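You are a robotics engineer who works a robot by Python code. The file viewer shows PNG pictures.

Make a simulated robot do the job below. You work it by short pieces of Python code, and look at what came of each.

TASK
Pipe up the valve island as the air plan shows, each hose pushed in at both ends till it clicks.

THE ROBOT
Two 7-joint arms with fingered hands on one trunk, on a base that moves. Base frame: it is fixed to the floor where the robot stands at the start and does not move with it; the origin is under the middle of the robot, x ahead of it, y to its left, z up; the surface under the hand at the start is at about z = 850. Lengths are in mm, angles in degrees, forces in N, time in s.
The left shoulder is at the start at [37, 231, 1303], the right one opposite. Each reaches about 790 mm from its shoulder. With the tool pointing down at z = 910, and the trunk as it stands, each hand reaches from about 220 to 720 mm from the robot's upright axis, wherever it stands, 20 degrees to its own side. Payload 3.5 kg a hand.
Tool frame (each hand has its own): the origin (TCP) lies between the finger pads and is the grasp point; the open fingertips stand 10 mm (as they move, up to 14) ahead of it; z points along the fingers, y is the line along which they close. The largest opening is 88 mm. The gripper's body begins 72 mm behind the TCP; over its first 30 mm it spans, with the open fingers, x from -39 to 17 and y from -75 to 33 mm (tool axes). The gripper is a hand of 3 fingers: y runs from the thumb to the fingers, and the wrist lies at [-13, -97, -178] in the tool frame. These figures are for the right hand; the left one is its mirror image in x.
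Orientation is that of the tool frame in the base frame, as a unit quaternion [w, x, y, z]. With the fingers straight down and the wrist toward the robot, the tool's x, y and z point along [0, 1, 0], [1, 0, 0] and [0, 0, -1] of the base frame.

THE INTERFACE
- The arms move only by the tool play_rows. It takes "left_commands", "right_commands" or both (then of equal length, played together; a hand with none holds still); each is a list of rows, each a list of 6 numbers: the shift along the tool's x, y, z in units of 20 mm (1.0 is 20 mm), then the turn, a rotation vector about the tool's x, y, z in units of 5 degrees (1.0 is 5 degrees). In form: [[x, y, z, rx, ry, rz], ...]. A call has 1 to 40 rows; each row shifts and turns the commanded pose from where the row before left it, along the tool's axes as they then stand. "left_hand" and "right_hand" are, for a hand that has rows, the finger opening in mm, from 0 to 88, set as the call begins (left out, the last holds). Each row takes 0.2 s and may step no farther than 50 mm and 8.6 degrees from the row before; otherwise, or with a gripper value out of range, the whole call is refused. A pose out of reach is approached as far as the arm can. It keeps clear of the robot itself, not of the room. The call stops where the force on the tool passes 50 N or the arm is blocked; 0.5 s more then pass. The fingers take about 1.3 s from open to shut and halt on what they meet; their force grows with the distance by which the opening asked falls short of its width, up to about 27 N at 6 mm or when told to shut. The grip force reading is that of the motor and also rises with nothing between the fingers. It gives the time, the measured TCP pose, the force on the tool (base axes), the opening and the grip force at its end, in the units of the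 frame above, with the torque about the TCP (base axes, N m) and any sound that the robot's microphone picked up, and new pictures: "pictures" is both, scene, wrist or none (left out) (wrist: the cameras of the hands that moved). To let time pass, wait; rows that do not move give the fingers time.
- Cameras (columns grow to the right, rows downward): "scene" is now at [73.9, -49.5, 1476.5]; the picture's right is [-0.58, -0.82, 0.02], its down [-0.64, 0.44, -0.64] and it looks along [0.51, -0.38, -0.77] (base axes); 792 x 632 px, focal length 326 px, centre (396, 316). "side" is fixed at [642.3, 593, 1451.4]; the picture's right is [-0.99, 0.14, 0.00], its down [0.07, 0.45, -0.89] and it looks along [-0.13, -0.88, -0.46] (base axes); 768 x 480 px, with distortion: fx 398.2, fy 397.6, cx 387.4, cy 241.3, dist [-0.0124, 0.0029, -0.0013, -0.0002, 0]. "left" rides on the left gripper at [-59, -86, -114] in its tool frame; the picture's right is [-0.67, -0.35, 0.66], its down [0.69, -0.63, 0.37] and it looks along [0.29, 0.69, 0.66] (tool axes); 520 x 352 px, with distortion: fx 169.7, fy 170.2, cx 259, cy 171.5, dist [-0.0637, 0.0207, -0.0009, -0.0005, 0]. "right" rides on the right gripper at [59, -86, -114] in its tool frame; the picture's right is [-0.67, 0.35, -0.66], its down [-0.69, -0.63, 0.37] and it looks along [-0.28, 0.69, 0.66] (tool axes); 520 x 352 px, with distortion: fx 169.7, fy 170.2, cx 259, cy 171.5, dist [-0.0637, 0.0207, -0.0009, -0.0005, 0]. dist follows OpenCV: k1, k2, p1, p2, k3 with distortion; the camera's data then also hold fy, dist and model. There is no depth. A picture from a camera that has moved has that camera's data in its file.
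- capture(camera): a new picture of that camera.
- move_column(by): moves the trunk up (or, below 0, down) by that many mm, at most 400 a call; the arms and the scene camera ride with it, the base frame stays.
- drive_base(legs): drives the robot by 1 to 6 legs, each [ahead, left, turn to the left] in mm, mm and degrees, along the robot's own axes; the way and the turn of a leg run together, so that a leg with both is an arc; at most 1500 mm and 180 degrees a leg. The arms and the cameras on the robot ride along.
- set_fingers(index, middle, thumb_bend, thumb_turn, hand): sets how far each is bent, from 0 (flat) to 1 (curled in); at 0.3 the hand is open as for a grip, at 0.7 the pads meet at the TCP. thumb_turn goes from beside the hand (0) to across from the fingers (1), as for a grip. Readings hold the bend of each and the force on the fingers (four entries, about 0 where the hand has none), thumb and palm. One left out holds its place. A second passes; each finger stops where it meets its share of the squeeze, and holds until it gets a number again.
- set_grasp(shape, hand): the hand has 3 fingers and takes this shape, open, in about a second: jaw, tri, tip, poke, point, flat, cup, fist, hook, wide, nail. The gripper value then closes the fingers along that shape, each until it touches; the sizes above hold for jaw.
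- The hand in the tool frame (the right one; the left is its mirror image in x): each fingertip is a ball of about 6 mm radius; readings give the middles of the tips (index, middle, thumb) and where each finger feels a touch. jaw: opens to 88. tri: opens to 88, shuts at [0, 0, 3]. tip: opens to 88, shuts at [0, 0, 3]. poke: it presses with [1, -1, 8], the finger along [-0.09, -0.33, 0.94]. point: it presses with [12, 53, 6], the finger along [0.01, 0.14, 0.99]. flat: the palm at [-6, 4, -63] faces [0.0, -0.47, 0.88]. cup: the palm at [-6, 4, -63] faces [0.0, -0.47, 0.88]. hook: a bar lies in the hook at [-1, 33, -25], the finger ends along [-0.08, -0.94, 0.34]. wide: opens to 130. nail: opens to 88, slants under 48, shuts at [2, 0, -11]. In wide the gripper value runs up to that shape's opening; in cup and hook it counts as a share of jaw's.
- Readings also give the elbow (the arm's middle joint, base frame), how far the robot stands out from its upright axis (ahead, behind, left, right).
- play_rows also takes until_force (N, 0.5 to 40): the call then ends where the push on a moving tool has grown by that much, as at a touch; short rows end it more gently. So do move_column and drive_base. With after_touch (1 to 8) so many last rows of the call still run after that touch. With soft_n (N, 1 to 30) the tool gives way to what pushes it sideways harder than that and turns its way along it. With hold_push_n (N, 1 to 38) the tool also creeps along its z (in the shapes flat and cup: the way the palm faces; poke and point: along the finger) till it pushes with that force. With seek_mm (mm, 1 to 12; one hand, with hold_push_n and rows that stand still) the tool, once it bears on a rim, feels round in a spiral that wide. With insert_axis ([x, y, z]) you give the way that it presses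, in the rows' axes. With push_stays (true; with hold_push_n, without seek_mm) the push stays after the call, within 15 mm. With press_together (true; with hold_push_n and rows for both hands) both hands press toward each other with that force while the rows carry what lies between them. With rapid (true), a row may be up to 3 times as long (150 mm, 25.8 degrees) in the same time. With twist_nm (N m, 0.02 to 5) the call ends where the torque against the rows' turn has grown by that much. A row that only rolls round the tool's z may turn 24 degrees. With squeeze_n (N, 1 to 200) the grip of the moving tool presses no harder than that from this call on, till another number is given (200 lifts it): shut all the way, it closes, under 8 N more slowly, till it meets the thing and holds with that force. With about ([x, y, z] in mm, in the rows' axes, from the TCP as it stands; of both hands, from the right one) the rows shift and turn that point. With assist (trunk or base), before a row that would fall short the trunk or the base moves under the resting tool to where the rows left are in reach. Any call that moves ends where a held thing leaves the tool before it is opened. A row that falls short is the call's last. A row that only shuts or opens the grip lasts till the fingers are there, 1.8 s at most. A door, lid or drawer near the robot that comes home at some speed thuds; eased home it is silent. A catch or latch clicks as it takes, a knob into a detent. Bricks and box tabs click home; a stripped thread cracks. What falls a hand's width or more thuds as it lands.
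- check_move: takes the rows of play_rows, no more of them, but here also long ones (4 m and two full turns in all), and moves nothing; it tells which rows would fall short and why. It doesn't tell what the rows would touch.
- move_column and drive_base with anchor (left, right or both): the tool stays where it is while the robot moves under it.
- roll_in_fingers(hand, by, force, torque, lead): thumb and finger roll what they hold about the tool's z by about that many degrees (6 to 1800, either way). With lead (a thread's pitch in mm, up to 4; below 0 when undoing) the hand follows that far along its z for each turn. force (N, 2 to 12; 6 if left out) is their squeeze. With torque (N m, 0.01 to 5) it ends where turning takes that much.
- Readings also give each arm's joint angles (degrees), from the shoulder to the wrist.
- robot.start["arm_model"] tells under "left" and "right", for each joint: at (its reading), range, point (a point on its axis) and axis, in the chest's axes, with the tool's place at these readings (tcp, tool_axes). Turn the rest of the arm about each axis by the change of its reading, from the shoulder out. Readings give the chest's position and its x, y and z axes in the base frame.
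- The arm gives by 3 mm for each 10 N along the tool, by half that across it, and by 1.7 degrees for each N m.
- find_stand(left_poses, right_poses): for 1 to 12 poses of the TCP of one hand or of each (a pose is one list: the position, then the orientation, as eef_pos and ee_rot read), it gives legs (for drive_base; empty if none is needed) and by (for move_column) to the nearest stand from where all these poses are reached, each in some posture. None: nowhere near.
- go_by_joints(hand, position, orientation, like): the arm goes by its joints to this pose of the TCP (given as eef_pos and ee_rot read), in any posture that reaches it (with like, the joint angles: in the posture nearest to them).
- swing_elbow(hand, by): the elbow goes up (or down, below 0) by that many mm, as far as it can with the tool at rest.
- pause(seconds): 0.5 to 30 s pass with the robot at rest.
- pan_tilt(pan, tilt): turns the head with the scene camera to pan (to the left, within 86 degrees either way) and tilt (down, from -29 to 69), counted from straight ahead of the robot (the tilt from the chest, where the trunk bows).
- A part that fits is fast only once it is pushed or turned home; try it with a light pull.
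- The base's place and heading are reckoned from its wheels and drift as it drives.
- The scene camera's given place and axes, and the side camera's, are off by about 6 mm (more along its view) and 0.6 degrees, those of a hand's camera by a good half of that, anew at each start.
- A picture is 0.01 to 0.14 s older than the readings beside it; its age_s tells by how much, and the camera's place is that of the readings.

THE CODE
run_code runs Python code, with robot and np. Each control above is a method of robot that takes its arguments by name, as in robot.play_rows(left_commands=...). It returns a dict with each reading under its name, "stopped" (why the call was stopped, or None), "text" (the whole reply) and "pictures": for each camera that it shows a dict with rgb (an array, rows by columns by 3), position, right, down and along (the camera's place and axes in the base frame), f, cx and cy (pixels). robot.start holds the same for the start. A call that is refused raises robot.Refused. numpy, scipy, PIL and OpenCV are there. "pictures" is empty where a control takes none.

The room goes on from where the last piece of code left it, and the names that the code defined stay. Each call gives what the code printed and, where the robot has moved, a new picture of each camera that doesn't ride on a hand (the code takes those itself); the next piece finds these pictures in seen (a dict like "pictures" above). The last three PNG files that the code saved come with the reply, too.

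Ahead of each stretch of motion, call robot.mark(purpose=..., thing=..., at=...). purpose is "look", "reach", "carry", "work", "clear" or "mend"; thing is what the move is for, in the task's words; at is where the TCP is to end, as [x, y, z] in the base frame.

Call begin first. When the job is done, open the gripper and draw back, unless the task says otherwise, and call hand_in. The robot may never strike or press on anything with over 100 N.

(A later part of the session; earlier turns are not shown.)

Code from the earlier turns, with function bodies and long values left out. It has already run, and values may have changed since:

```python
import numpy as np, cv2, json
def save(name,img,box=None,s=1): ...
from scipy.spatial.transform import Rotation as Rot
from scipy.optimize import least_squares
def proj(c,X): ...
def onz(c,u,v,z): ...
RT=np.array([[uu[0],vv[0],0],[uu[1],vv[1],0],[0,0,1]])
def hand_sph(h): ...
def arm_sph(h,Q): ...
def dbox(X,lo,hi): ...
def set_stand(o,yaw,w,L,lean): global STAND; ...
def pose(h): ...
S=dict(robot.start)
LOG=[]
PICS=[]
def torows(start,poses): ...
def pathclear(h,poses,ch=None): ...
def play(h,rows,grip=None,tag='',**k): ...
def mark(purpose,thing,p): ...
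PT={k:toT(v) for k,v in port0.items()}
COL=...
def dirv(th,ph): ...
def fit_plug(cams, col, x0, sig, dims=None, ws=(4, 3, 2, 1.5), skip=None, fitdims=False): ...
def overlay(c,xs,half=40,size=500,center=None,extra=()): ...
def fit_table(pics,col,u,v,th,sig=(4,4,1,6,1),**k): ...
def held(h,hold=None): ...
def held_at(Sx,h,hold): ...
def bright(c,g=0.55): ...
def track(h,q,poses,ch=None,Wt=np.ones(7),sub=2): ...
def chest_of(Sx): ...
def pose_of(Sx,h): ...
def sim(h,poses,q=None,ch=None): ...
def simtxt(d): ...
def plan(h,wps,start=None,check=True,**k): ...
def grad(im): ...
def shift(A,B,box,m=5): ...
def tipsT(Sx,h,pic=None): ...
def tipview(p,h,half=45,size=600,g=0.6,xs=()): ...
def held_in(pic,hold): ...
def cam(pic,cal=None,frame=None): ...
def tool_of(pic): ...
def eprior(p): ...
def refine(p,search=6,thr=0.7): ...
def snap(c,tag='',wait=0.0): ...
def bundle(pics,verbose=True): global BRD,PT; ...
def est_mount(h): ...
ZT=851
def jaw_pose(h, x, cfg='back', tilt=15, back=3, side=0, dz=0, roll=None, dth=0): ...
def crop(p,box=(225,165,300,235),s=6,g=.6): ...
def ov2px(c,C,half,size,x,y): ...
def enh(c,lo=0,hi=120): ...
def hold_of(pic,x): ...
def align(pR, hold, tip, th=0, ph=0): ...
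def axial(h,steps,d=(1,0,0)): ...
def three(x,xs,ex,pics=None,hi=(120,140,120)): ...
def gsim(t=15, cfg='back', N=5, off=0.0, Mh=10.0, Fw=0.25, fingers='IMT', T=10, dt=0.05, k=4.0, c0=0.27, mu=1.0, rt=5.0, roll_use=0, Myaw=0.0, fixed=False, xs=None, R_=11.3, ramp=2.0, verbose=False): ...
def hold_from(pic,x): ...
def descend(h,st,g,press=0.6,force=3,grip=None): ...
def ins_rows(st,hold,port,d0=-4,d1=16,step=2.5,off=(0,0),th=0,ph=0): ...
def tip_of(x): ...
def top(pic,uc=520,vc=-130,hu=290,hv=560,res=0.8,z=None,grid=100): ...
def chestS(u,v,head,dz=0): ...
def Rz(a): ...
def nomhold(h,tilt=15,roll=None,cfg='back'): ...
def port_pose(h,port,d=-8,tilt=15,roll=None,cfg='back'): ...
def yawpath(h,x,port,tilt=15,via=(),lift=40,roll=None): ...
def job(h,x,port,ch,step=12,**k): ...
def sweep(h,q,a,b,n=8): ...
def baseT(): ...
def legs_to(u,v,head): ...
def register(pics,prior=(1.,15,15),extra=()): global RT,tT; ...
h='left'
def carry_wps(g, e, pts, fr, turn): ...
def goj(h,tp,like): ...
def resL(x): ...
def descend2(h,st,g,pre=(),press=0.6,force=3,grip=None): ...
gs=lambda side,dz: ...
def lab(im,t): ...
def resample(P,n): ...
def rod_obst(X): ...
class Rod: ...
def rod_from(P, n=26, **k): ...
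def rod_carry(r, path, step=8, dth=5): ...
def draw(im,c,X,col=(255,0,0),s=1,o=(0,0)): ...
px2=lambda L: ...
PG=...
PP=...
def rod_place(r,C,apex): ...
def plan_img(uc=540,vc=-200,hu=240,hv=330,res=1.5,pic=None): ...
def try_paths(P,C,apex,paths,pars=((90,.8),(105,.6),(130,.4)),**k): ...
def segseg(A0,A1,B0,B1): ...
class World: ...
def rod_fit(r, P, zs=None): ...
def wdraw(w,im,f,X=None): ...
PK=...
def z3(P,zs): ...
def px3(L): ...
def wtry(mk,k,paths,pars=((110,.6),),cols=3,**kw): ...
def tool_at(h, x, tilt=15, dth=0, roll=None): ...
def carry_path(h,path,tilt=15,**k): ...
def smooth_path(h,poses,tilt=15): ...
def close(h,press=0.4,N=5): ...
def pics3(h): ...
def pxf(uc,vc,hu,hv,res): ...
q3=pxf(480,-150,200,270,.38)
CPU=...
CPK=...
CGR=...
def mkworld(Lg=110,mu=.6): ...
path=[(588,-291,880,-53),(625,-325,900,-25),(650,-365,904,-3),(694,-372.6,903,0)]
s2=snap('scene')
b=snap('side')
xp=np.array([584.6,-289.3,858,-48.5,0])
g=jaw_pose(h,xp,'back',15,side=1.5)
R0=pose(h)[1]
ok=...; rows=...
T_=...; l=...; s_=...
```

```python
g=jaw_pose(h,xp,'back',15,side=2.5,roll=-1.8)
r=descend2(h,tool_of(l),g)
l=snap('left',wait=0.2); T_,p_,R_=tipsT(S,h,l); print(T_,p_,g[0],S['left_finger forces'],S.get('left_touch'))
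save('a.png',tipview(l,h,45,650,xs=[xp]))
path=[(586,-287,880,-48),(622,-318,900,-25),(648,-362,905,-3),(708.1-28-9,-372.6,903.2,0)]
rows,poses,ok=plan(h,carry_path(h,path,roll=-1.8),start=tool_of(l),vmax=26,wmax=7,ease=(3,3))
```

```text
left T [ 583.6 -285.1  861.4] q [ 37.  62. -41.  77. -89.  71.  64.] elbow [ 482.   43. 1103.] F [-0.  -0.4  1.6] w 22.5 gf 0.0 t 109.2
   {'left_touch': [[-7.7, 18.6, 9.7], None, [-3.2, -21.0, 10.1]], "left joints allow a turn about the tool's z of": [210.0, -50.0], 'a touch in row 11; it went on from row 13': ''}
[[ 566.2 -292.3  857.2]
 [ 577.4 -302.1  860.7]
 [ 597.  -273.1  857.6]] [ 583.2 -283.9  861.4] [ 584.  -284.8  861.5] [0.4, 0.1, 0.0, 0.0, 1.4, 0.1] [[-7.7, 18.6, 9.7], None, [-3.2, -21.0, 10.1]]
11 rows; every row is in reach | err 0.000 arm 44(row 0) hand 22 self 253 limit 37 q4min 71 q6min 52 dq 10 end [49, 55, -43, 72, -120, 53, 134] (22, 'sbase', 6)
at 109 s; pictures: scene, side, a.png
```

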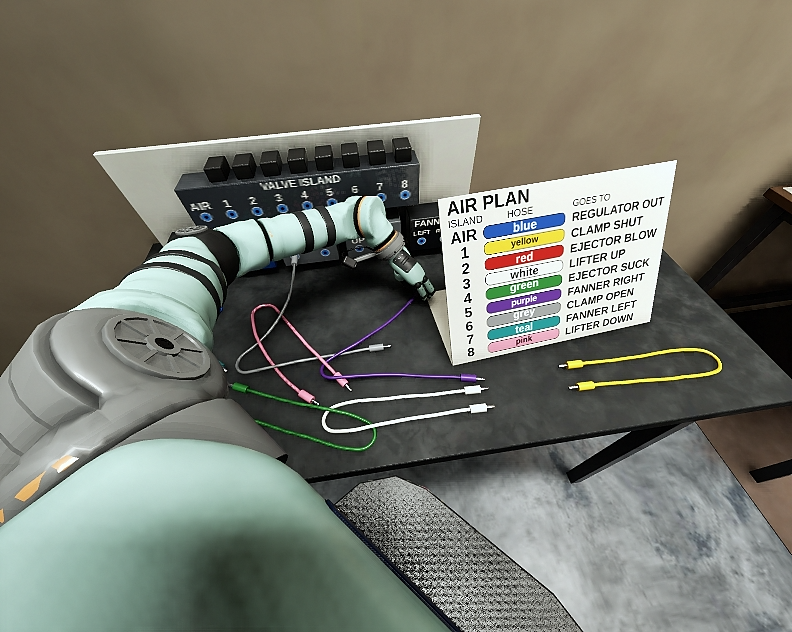

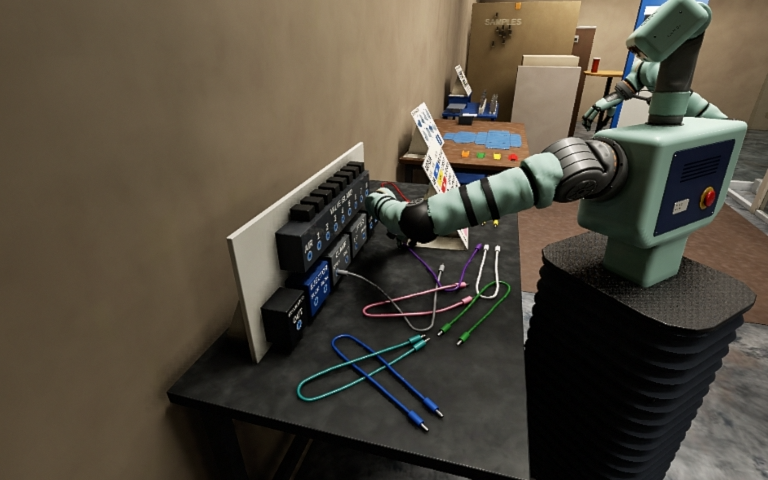

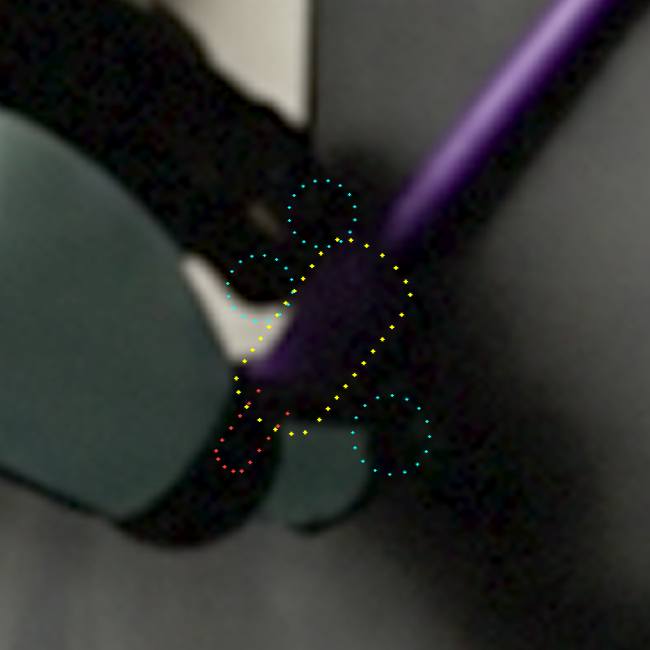

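```python
def grip_report(h):
    tt=S.get(h+'_touch'); tp=np.array(S[h+'_fingertips']); f=S[h+'_finger forces']
    print('  F',[f[0],f[1],f[4]],'tips',tp.tolist(),'touch-tip',[None if (tt is None or t is None) else (np.array(t)-q).round(1).tolist() for t,q in zip(tt or [None]*3,tp)])
def close(h,press=0.0,N=8):
    R=pose(h)[1]; r=play(h,[[float(v) for v in R.T@[0,0,-press]/20]+[0,0,0]]+[[0]*6]*2,grip=0,squeeze_n=N); f=S[h+'_finger forces']; grip_report(h); tp=np.array(S[h+'_fingertips'])
    return 18<(0.64*tp[0,1]+.36*tp[1,1]-tp[2,1])<26 and f[4]>0.8
mark('carry','purple hose',poses[-1][0])
if close(h):
    r=play(h,rows); grip_report(h)
    l,s_,b=pics3(h); print(list(l['obs']))
    H=nomhold(h,roll=-1.8); x=held_in(l,H); print(x,tip_of(x)-PT['RIGHT'])
    save('a.png',np.hstack([overlay(enh(cam(l),0,130),[x],32,700,extra=[(PT['RIGHT'],3.5)]),tipview(l,h,70,700)]))
```

```text
left T [ 582.2 -285.   861.8] q [ 37.  62. -41.  76. -89.  72.  64.] elbow [ 478.   43. 1101.] F [0.  0.2 4.8] w 8.9 gf 8.1 t 110.3
   {'left_mean force': [-0.78, 0.17, 2.97], 'left_touch': [[-7.7, 9.2, 7.3], [8.3, 4.8, 4.9], [0.2, -8.6, 4.6]], 'right_mean force': [-0.14, 0.1, 0.09], "left joints allow a turn about the tool's z of": [210.0, -50.0]}
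  F [6.0, 2.2, 5.3] tips [[-4.5, 11.0, 4.5], [9.7, 8.4, 2.7], [0.2, -11.7, 1.6]] touch-tip [[-3.2, -1.8, 2.8], [-1.4, -3.6, 2.2], [0.0, 3.1, 3.0]]
left T [ 667.3 -373.9  906.6] q [  49.   55.  -43.   72. -119.   52.  135.] elbow [ 491.  -20. 1109.] F [ 0.3  1.2 -0.4] w 8.4 gf 8.0 t 113.0
   {'left_touch': [[-5.4, 5.4, 3.3], [8.7, 6.4, 5.0], [0.3, -6.7, 2.4]], "left joints allow a turn about the tool's z of": [50.0, -30.0]}
  F [4.1, 3.5, 7.5] tips [[-5.3, 10.1, 3.8], [8.7, 9.6, 2.6], [-0.4, -11.8, 2.4]] touch-tip [[-0.1, -4.7, -0.5], [0.0, -3.2, 2.4], [0.7, 5.1, 0.0]]
['LEFT']
[ 671.9 -373.7  903.5   -0.2    0.2] [-7.9 -1.2  0.7]
at 113 s; pictures: scene, side, a.png
```

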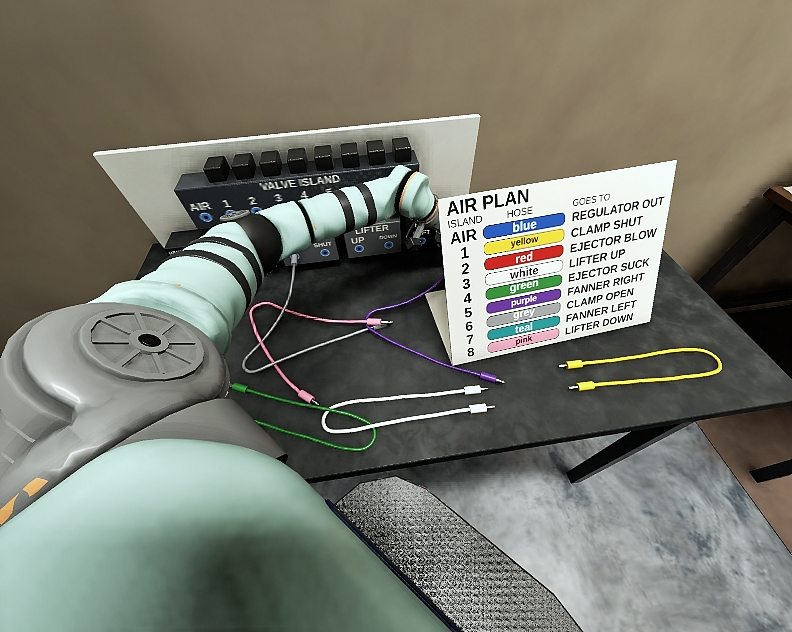

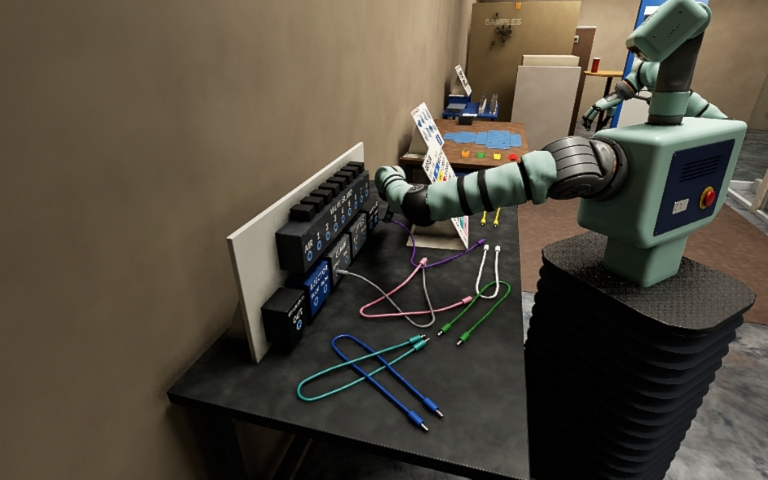

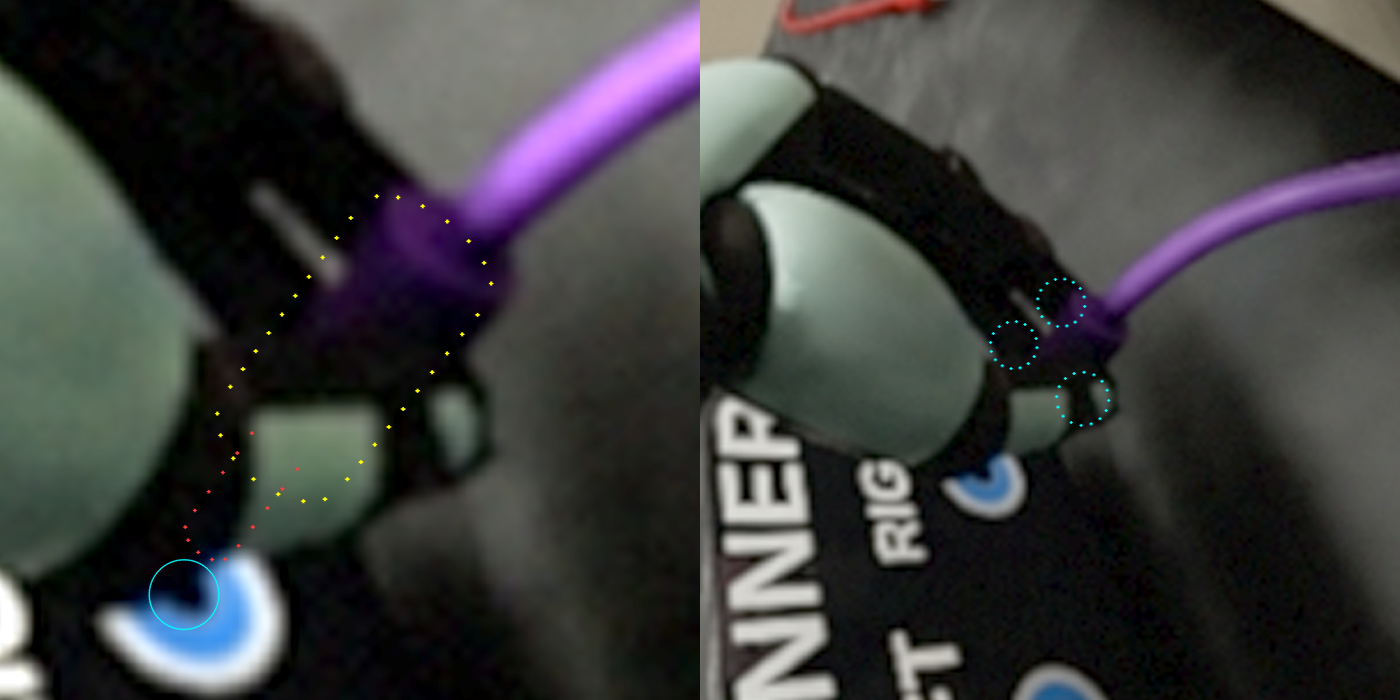

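```python
ls=[l]+[dict(robot.capture(camera='left')['pictures']['left']) for i in range(3)]
print([np.round(p['position'],1) for p in ls],[p.get('age_s') for p in ls])
lav=dict(l); lav['rgb']=np.mean([p['rgb'] for p in ls[1:]],0)
def chroma(c,col,lo=0,hi=None):
    f=c['rgb'].astype(np.float32); d=np.array(COL[col],np.float32); d-=d.mean(); d/=np.linalg.norm(d); v=(f@d)/(f.mean(2)+14); c=dict(c); hi=hi or np.percentile(v,99.8); c['rgb']=np.repeat(np.clip((v-lo)/(hi-lo)*255,0,255)[...,None],3,2).astype(np.uint8); return c
c=cam(lav)
save('a.png',np.hstack([overlay(enh(c,0,70),[x],30,700),overlay(chroma(c,'purple'),[x],30,700)]))
save('b.png',np.hstack([overlay(enh(cam(b),0,110),[x],60,700),overlay(chroma(cam(b),'purple',hi=.6),[x],60,700)]))
```

```text
[array([ 418.4, -497.6,  999.3]), array([ 418.4, -497.6,  999.3]), array([ 418.4, -497.6,  999.3]), array([ 418.4, -497.6,  999.3])] [0.029, 0.029, 0.029, 0.029]
at 113 s; pictures: a.png, b.png
```

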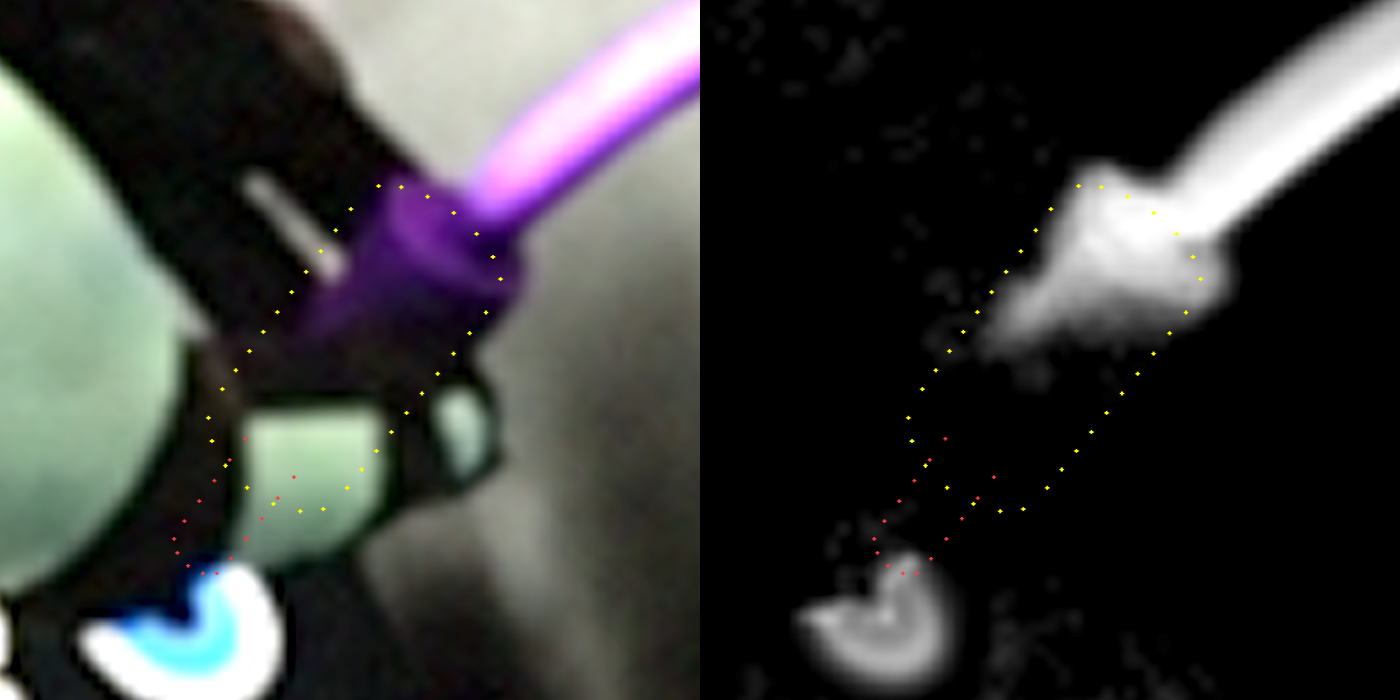

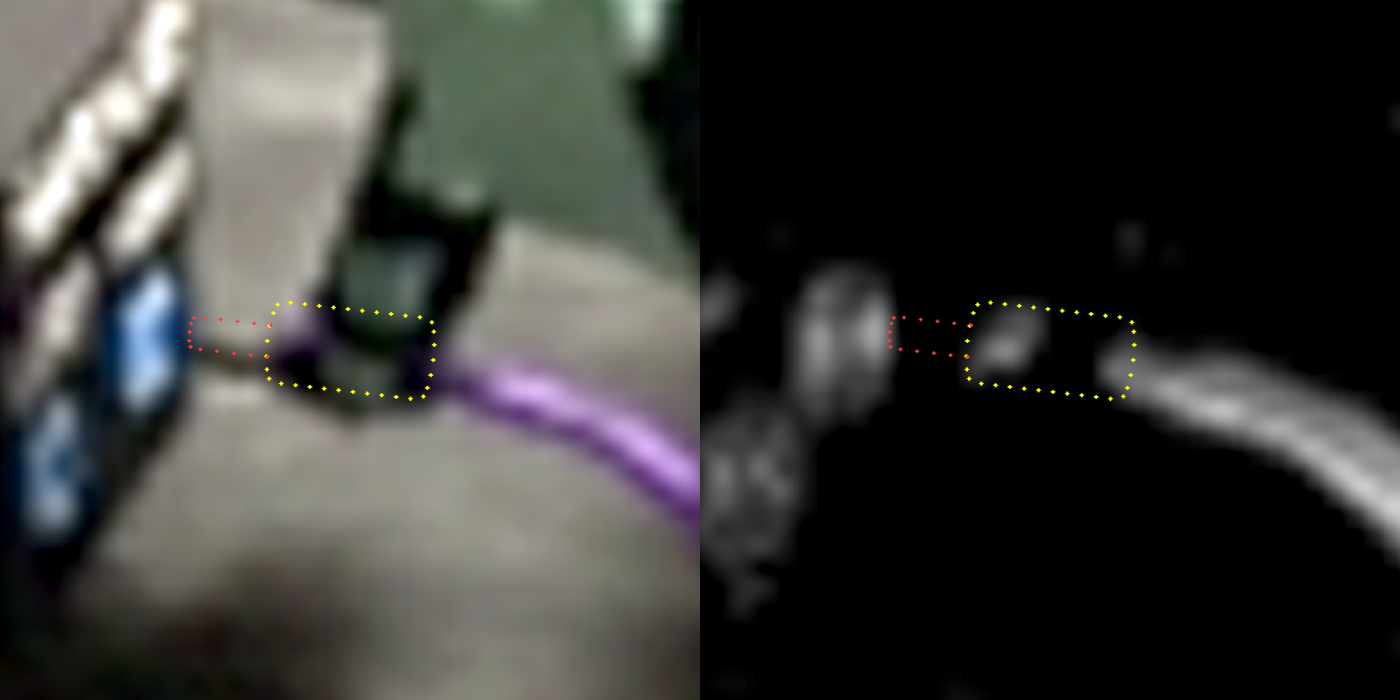

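```python
def solve_plug(h,pic,x0,obs,yaw=-1.0,sig=(2.5,2.0,5.0),verbose=True,Sx=None):
    # x0: nominal pose; priors: along, up, pitch; the lateral place and the yaw (deg, + = nose to the fingers) come from the fingertips
    Sx=Sx or pic['S']; p,R=tool_of(pic); tp=np.array(Sx[h+'_fingertips']); yc=.5*(0.64*tp[0,1]+.36*tp[1,1]+tp[2,1]); yc=0.65*yc+0.35*(-1.1); x0=np.array(x0[:5],float); a0=dirv(x0[3],x0[4]); up=np.cross(a0,np.cross([0,0,1.],a0)); up/=np.linalg.norm(up)
    def res(x):
        a=dirv(x[3],x[4]); C=R.T@(x[:3]-p); at=R.T@a; P=C-at*C[0]/at[0]
        r=[(x[:3]-x0[:3])@a0/sig[0],(x[:3]-x0[:3])@up/sig[1],(x[4]-x0[4])/sig[2],(P[1]-yc)/0.45,(np.degrees(np.arcsin(at[1]))-yaw)/2.0]
        for o in obs:
            c=o[1]; k=np.linalg.norm(x[:3]-c['position'])/c['f']
            if o[0]=='pt': r+=list((proj(c,x[:3]+o[2]*a)[0]-o[3])*k/o[4])
            else: A,B=proj(c,np.array([x[:3],x[:3]+10*a])); t=(B-A)/np.linalg.norm(B-A); r.append((t[0]*(o[2][1]-A[1])-t[1]*(o[2][0]-A[0]))*k/o[3])
        return np.array(r)
    s=least_squares(res,x0); x=s.x; Cv=np.linalg.inv(s.jac.T@s.jac); Jt=np.stack([(tip_of(x+1e-3*e)-tip_of(x))/1e-3 for e in np.eye(5)],1)
    if verbose: print('x',x.round(1),'d',(x-x0).round(1),'tip sd',np.sqrt(np.diag(Jt@Cv@Jt.T)).round(1),'res',s.fun.round(1))
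    return x
cl,cb=cam(l),cam(b); x0=held_in(l,H)
obs=[('pt',cl,-13,ov2px(cl,x0,30,700,458,228),0.5),('ln',cb,ov2px(cb,x0,60,700,220,346),0.9),('ln',cb,ov2px(cb,x0,60,700,432,371),0.9)]
x=solve_plug(h,l,x0,obs,yaw=-0.5); print(tip_of(x)-PT['RIGHT'])
save('a.png',np.hstack([overlay(enh(c,0,70),[x],30,700,center=x0[:3],extra=[(PT['RIGHT'],3.5),(PT['RIGHT'],9.5)]),overlay(enh(cb,0,110),[x],60,700,center=x0[:3],extra=[(PT['RIGHT'],3.5)])]))
```

```text
x [ 669.3 -372.9  902.2    0.9    0.1] d [-2.6  0.8 -1.3  1.1 -0.2] tip sd [0.7 1.1 1.1] res [-1.1 -0.6 -0.   0.2 -0.3  0.2  0.4 -0.1 -0.6]
[-10.5   0.2  -0.6]
at 113 s; pictures: a.png
```

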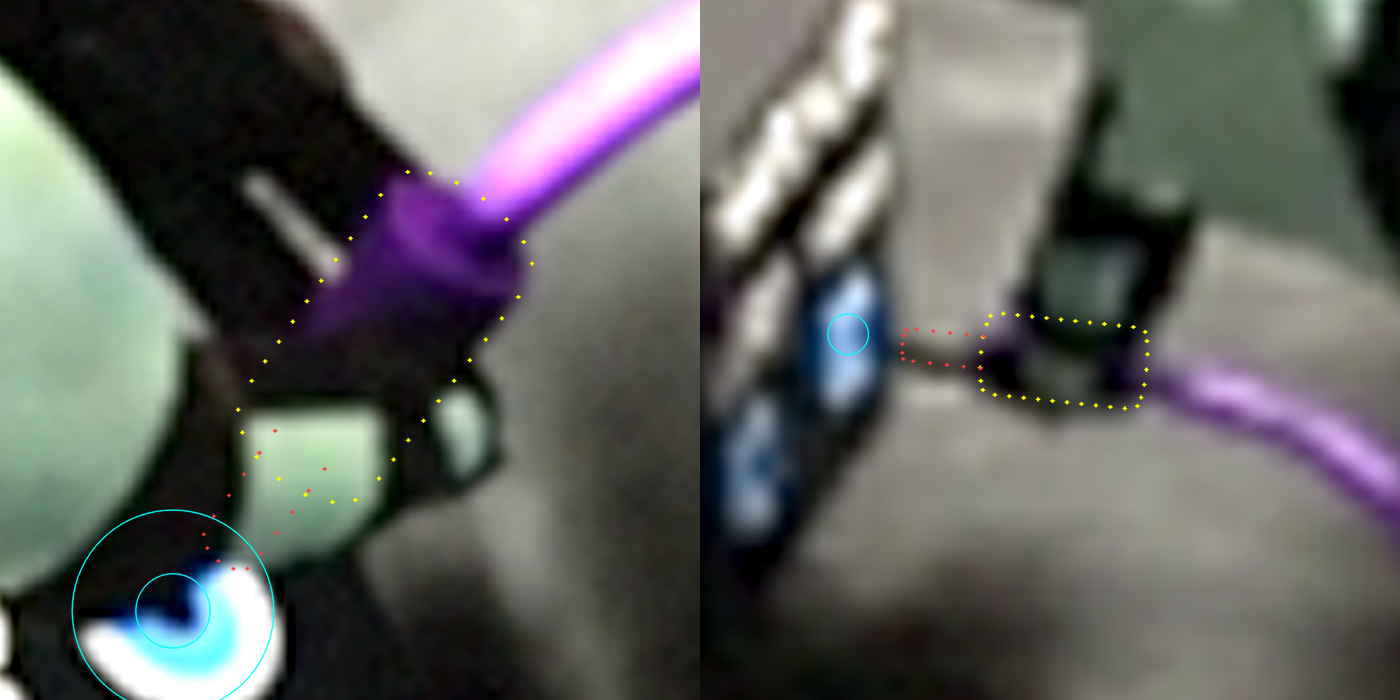

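```python
def depth(h,hold,port): return tip_of(held(h,hold))-PT[port]
def feed(h,pic,x,port,off=(0,0),th=0,ph=0):
    hold=hold_of(pic,x); st=tool_of(pic); d0=min(-3,(tip_of(x)-PT[port])[0]+5)
    ds=[d0]+list(np.arange(d0+2.5,14.01,2.5)); poses=[align(st,hold,PT[port]+[d,off[0],off[1]],th,ph) for d in ds]
    r=play(h,torows(st,poses),until_force=3); d=depth(h,hold,port); print('  tip at',d.round(1),S.get('heard')); grip_report(h); return hold,d
def home(h,hold,port,lean=2.5,push=17,force=18):
    st=pose(h); x=held(h,hold); t0=tip_of(x); n=int(np.ceil(push/2)); poses=[align(st,hold,t0+[push*(i+1)/n,0,0],x[3],x[4]+lean*(i+1)/n) for i in range(n)]
    r=play(h,torows(st,poses),until_force=force,squeeze_n=20); print('  tip at',depth(h,hold,port).round(1),'heard',r.get('heard')); grip_report(h); return r.get('heard')
def tug(h,hold,port):
    r=play(h,axial(h,[-3,-3,-2.5,0,0])); F=np.array(S[h+'_mean force'])@RT; print('  pull',F.round(1),'tip at',depth(h,hold,port).round(1),r.get('heard')); grip_report(h); return F
mark('work','purple hose',pose(h)[0]+[25,0,0])
hold,d=feed(h,l,x,'RIGHT',off=(0,0.2))
if d[0]>2.2:
    if home(h,hold,'RIGHT'): tug(h,hold,'RIGHT')
l,s_,b=pics3(h); xo=np.r_[PT['RIGHT']+[-13.5,0,0],0,0]
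save('a.png',np.hstack([overlay(enh(cam(l),0,110),[xo],32,700,extra=[(PT['RIGHT'],3.5)]),overlay(enh(cam(b),0,110),[xo],60,700)]))
```

```text
left T [ 675.4 -371.8  905.8] q [  50.   54.  -43.   69. -117.   52.  130.] elbow [ 491.  -26. 1112.] F [0.1 0.  0. ] w 8.4 gf 7.7 t 114.3
  STOPPED stopped in row 4 (left hand): the force on the tool changed by as much as was asked; the commanded pose now lies on the row's line, as far along as the tool got
   {'left_touch': [[-4.9, 6.1, 3.9], [8.5, 6.4, 8.1], [-2.1, -7.5, 3.8]], "left joints allow a turn about the tool's z of": [40.0, -30.0], 'stopped in row 4 (left hand)': "the force on the tool changed by as much as was asked; the commanded pose now lies on the row's line, as far along as the tool got"}
  tip at [-3.2  1.5 -1.8] None
  F [4.1, 1.5, 5.0] tips [[-5.0, 9.0, 3.0], [9.9, 8.6, 3.1], [0.0, -10.1, 1.7]] touch-tip [[0.1, -2.9, 0.9], [-1.4, -2.2, 5.0], [-2.1, 2.6, 2.1]]
at 115 s; pictures: scene, side, a.png
```

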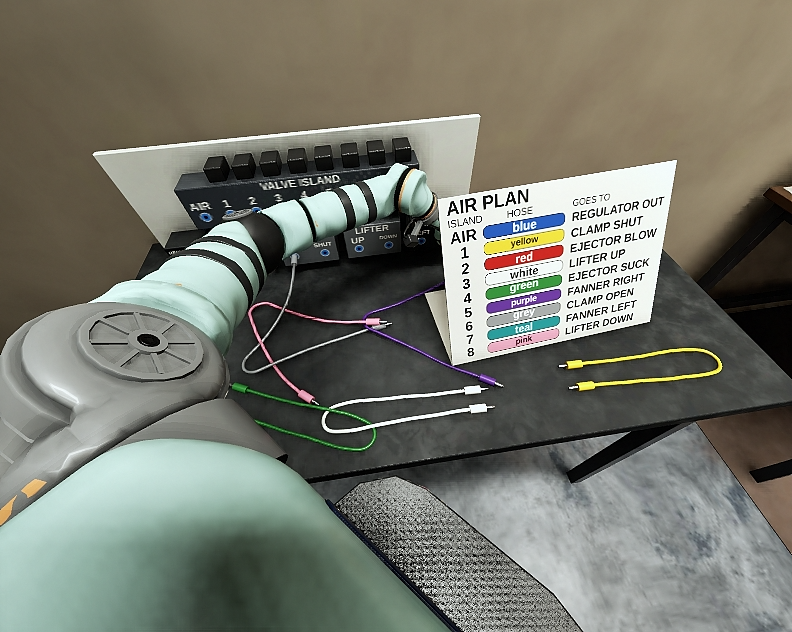

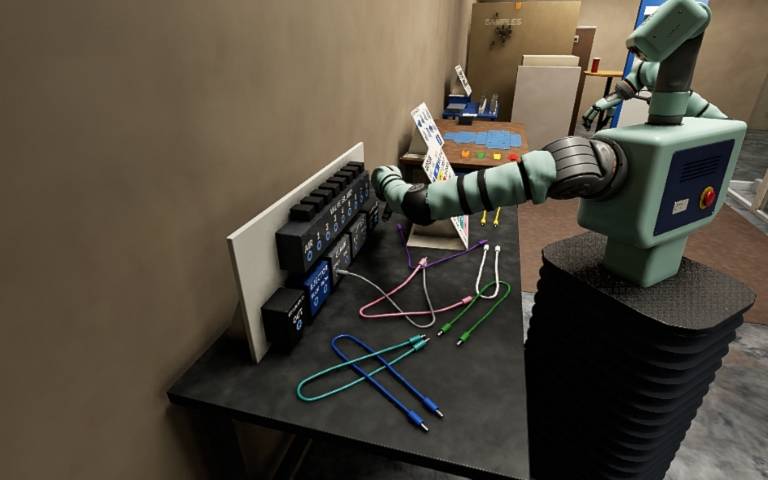

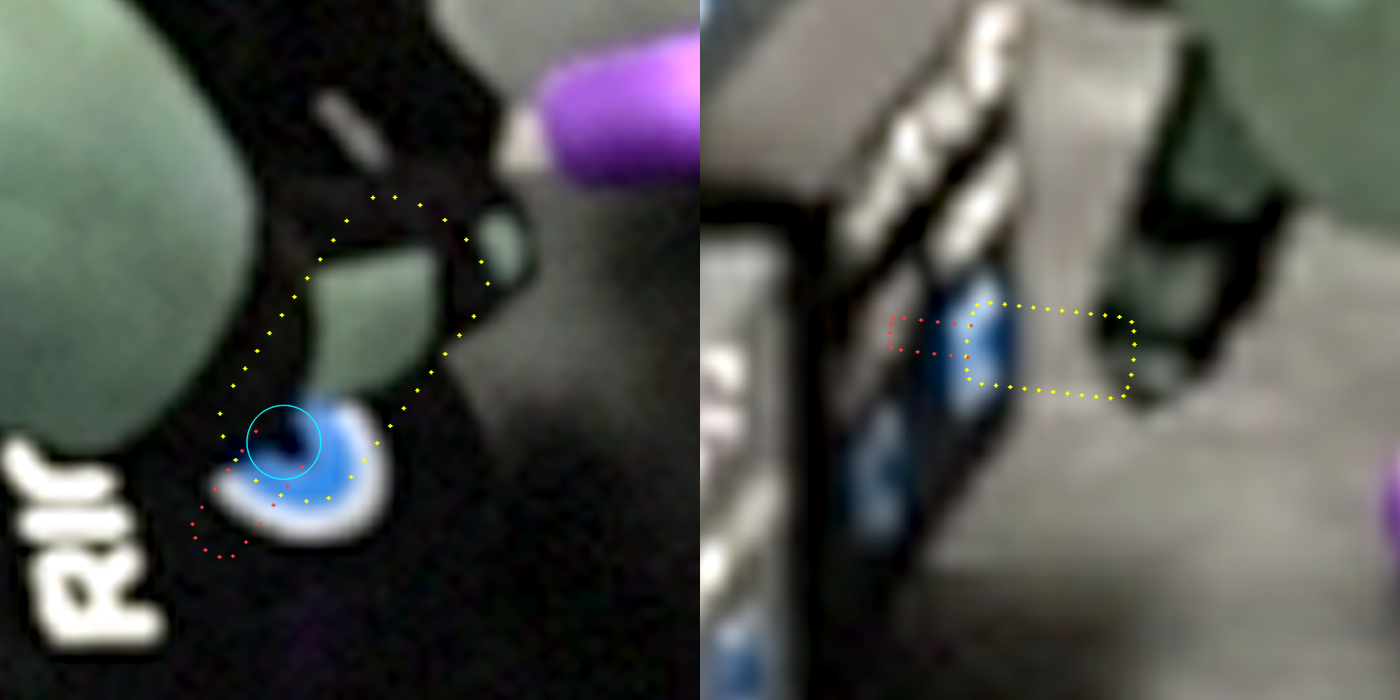

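```python
lpre=[p for p in PICS if p['cam']=='left' and p['S']['t']==113.0][0]
print('pre ',tool_of(lpre)[0],lpre['e'],pose_of(lpre['S'],h)[0],list(lpre['obs']))
print('post',tool_of(l)[0],l['e'],pose(h)[0],list(l['obs']), 'target',align(tool_of(lpre),hold,PT['RIGHT']+[-1,0,.2])[0])
print('rot',np.degrees(Rot.from_matrix(tool_of(l)[1]@tool_of(lpre)[1].T).as_rotvec()))
def armview(pic,h,center,half=160,size=700):
    Sx=pic['S']; C,r=arm_sph(h,np.array([Sx[h+'_joint angles']])); ch=chest_of(Sx); X=C[0]@ch[1].T+ch[0]; p,R=pose_of(Sx,h); hs=hand_sph(h); Xh=hs[:,:3]@R.T+p
    return overlay(cam(pic),[],half,size,center=center,extra=[(a_,r_) for a_,r_ in zip(Xh,hs[:,3])]+[(a_,r_) for a_,r_ in zip(X[7:9],r[7:9])])
W=pose(h)[0]+pose(h)[1]@[13,-97,-178]
s94=[p for p in PICS if p['cam']=='scene' and p['S']['t']==94.3][0]; p9,R9=pose_of(s94['S'],h)
save('a.png',np.hstack([armview(b,h,W-[0,0,50]),armview(s_,h,W-[0,0,50])]))
s103=[p for p in PICS if p['cam']=='scene' and p['S']['t']==103.2][0]; p3,R3=pose_of(s103['S'],h)
save('b.png',np.hstack([armview(s94,h,p9+R9@[5,-50,-110],140),armview(s103,h,p3+R3@[5,-50,-110],140)]))
save('c.png',bright(cam(l))['rgb'],s=2.5)
```

```text
pre  [ 668.1 -373.6  907. ] [ 0.5 -0.3 -0.2  0.   0.  -0. ] [ 667.3 -373.9  906.6] ['LEFT']
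post [ 676.3 -372.5  906.7] [-1.1 -0.3 -0.1  0.   0.   0.1] [ 675.4 -371.8  905.8] ['LEFT'] target [ 677.6 -373.3  907.9]
rot [ 0.1 -0.  -0.9]
at 115 s; pictures: a.png, b.png, c.png
```

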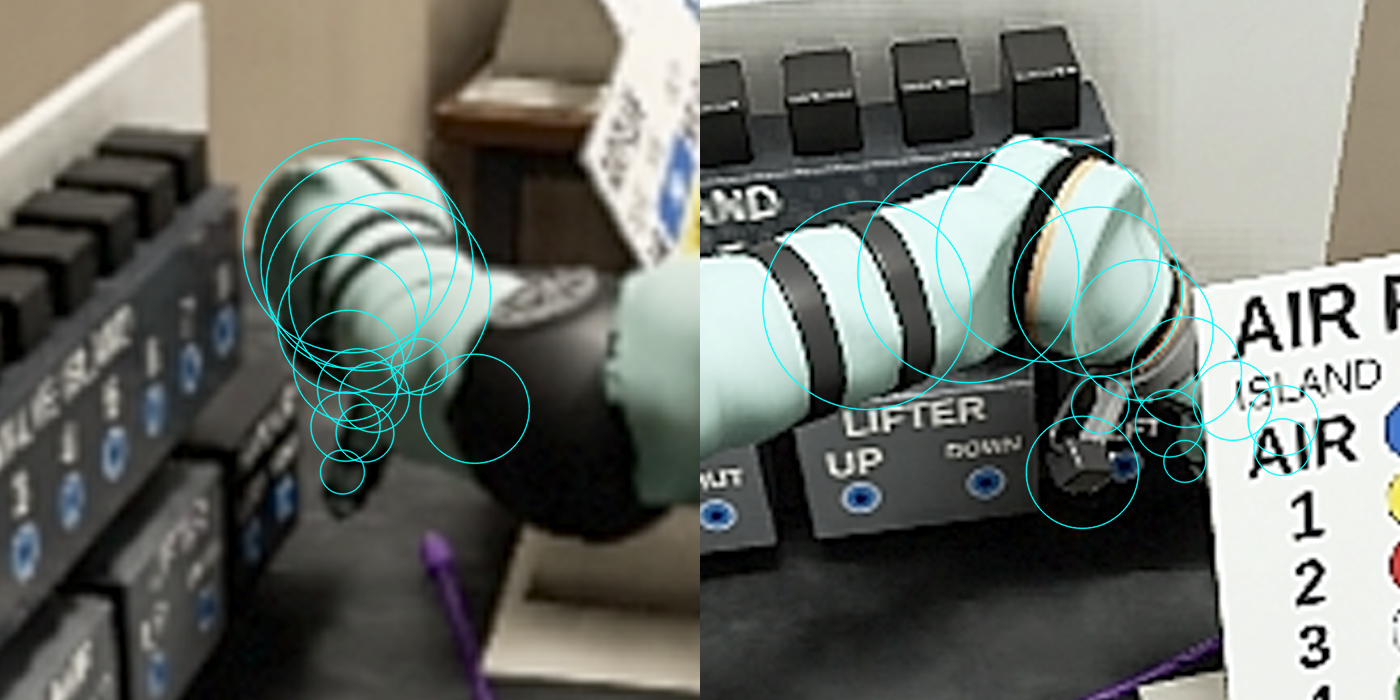

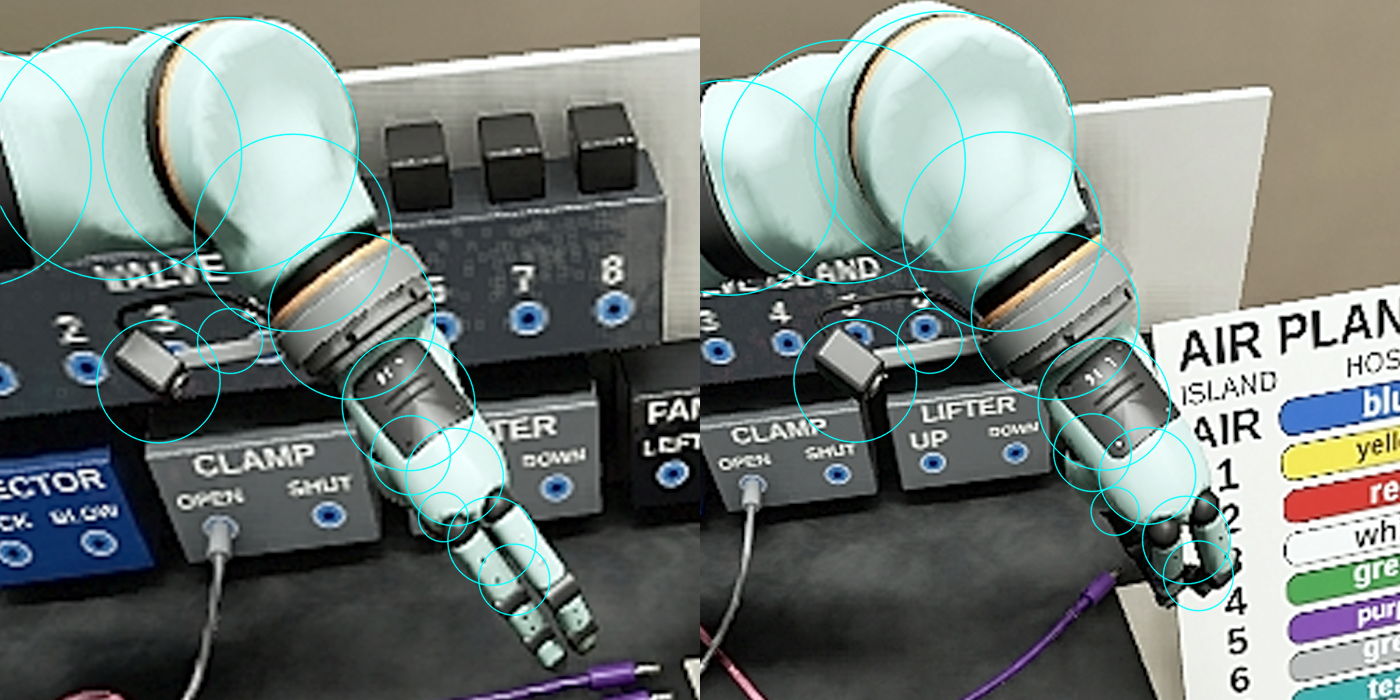

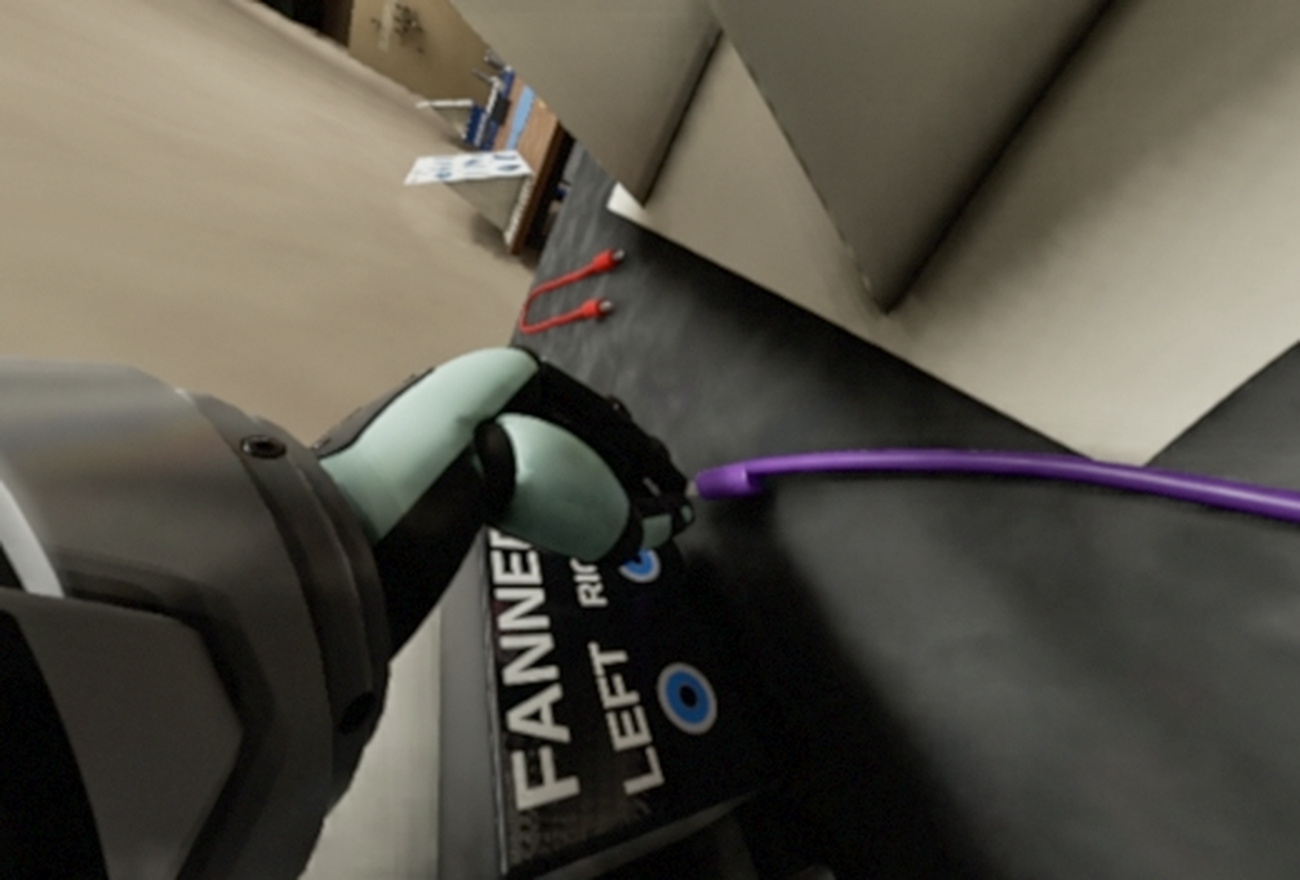

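```python
cl=cam(l); cb=cam(b)
A_=onz(cl,700/2.5,484/2.5,858); B_=onz(cl,757/2.5,478/2.5,858); C_=onz(cl,950/2.5,460/2.5,855); print(A_,B_,C_)
x0=np.r_[(A_+B_)/2,np.degrees(np.arctan2(*(A_-B_)[1::-1])),0]
xp=fit_plug([cl,cb],'purple',x0,(4,4,1,6,1)); print(xp)
save('a.png',np.hstack([overlay(enh(cl,0,130),[xp],50,700),overlay(enh(cb,0,130),[xp],60,700)]))
save('b.png',np.hstack([top(l,uc=560,vc=-280,hu=160,hv=160,res=.45,grid=50),top(s_,uc=560,vc=-200,hu=160,hv=160,res=.45,grid=50)]))
def obst(X):
    D={}
    D['table']=dbox(X,[238,-905,790],[893,392,ZT]); D['plate']=dbox(X,[770,-445,ZT],[784,282,1142])
    D['island']=dbox(X,[708.5,-311,998],[772,153,1092]); D['sol']=dbox(X,[722,-300,1085],[765,92,1130]); D['low']=dbox(X,[708.5,-400,ZT],[772,240,970])
    D['wall']=905-X[...,0]
    o=STAND['o']; Y=(X-o)@STAND['R']
    D['sbase']=dbox(Y,[0,-STAND['w'],-3],[192,0,3])
    Yp=Y@STAND['Rp']; D['plan']=dbox(Yp,[-1,-STAND['w'],0],[5,0,STAND['L']])
    D['ssup']=np.maximum(np.maximum(dbox(Y,[0,-STAND['w']+85,0],[185,-85,235]),-Yp[...,0]),(Y[...,0]-185)*0.97+Y[...,2]*0.22)
    return D
for tl in (8,15,22,30):
    print(tl,[(dth,pathclear(h,[jaw_pose(h,xp,'back',tl,back=4.5,dth=dth)])[0][:2]) for dth in (0,10,20,30,40)])
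```

```text
[ 693.  -407.9  858. ] [ 664.7 -383.2  858. ] [ 608.6 -333.8  855. ]
[ 674.2 -390.6  865.2  -38.3   -0.     7.    26. ]
8 [(0, (-59, 'island')), (10, (-48, 'island')), (20, (-30, 'island')), (30, (-13, 'island')), (40, (5, 'island'))]
15 [(0, (-49, 'island')), (10, (-30, 'island')), (20, (-11, 'island')), (30, (9, 'island')), (40, (24, 'table'))]
22 [(0, (-34, 'island')), (10, (-13, 'island')), (20, (9, 'island')), (30, (24, 'table')), (40, (24, 'table'))]
30 [(0, (-17, 'island')), (10, (6, 'island')), (20, (23, 'table')), (30, (23, 'table')), (40, (23, 'table'))]
at 115 s; pictures: a.png, b.png
```

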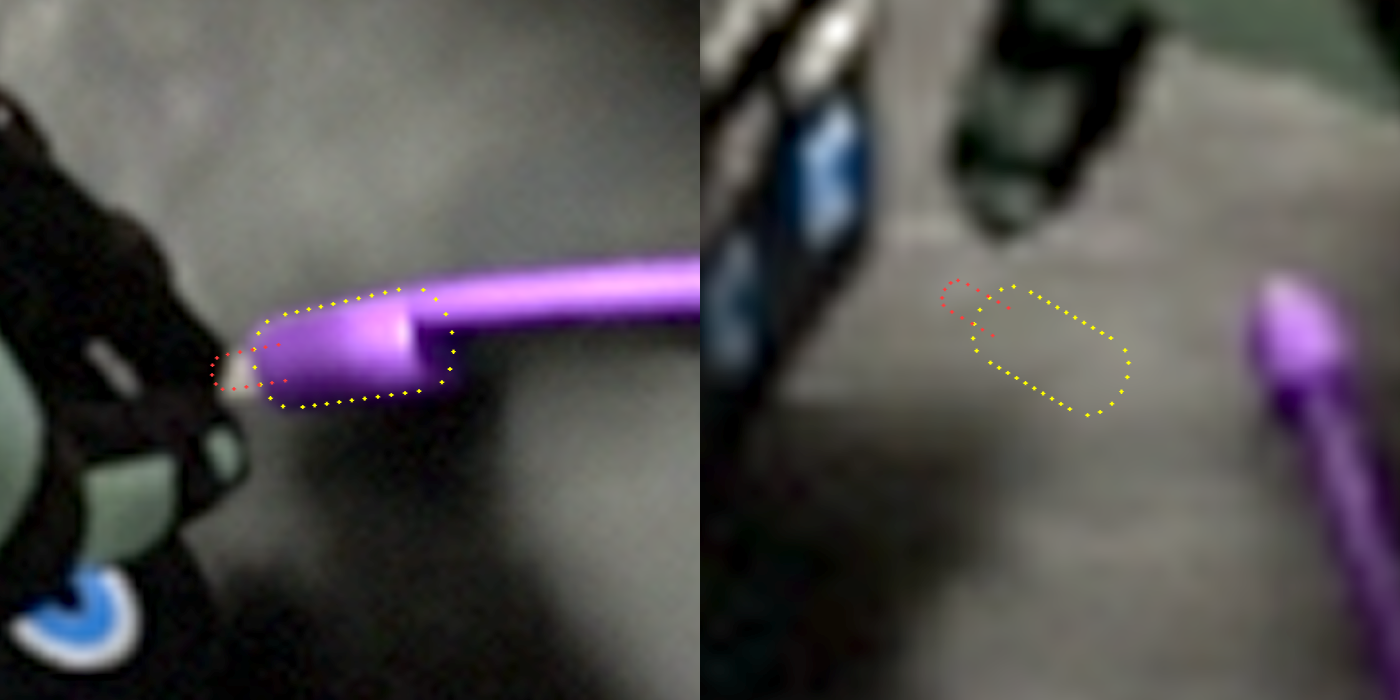

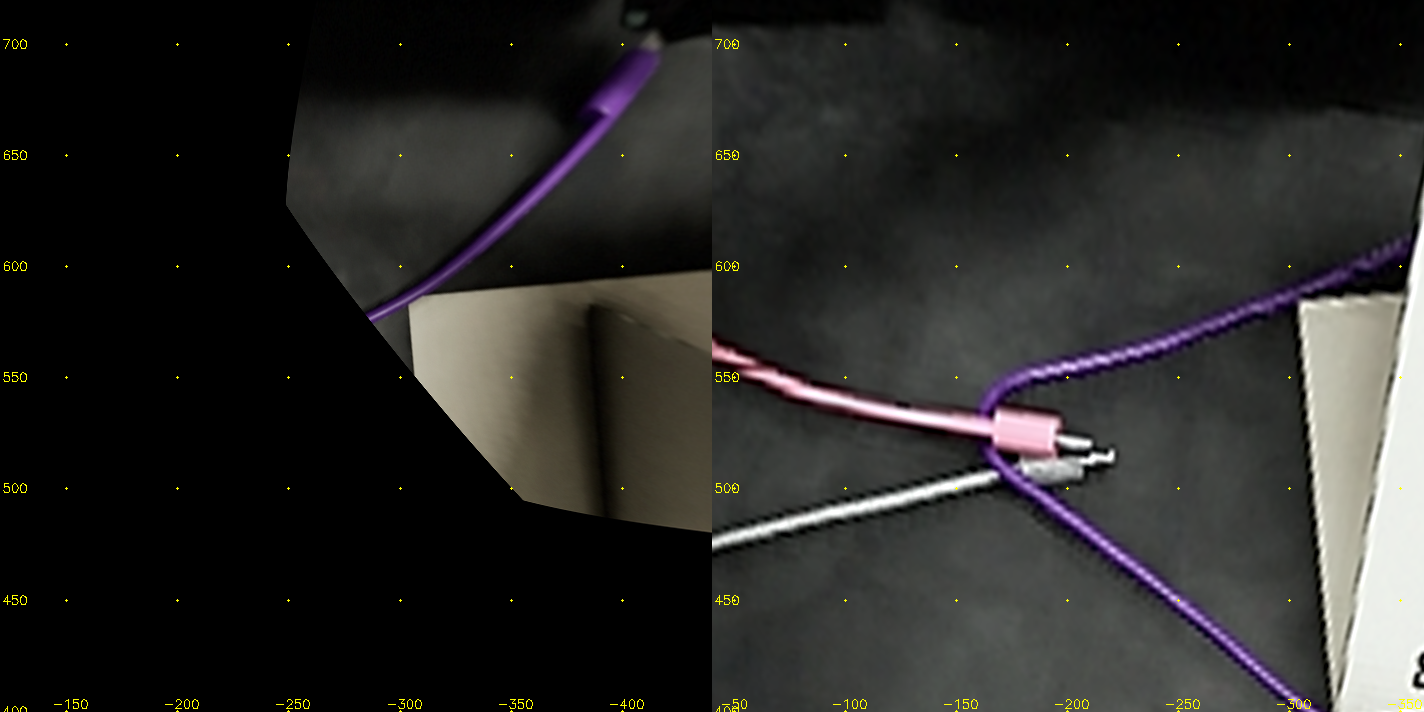

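```python
l,s_,b=pics3(h)
save('b.png',np.hstack([top(l,uc=560,vc=-320,hu=160,hv=160,res=.45,grid=50),top(s_,uc=560,vc=-200,hu=160,hv=160,res=.45,grid=50)])); save('c.png',bright(cam(l))['rgb'],s=2.5)
```

```text
at 115 s; pictures: b.png, c.png
```

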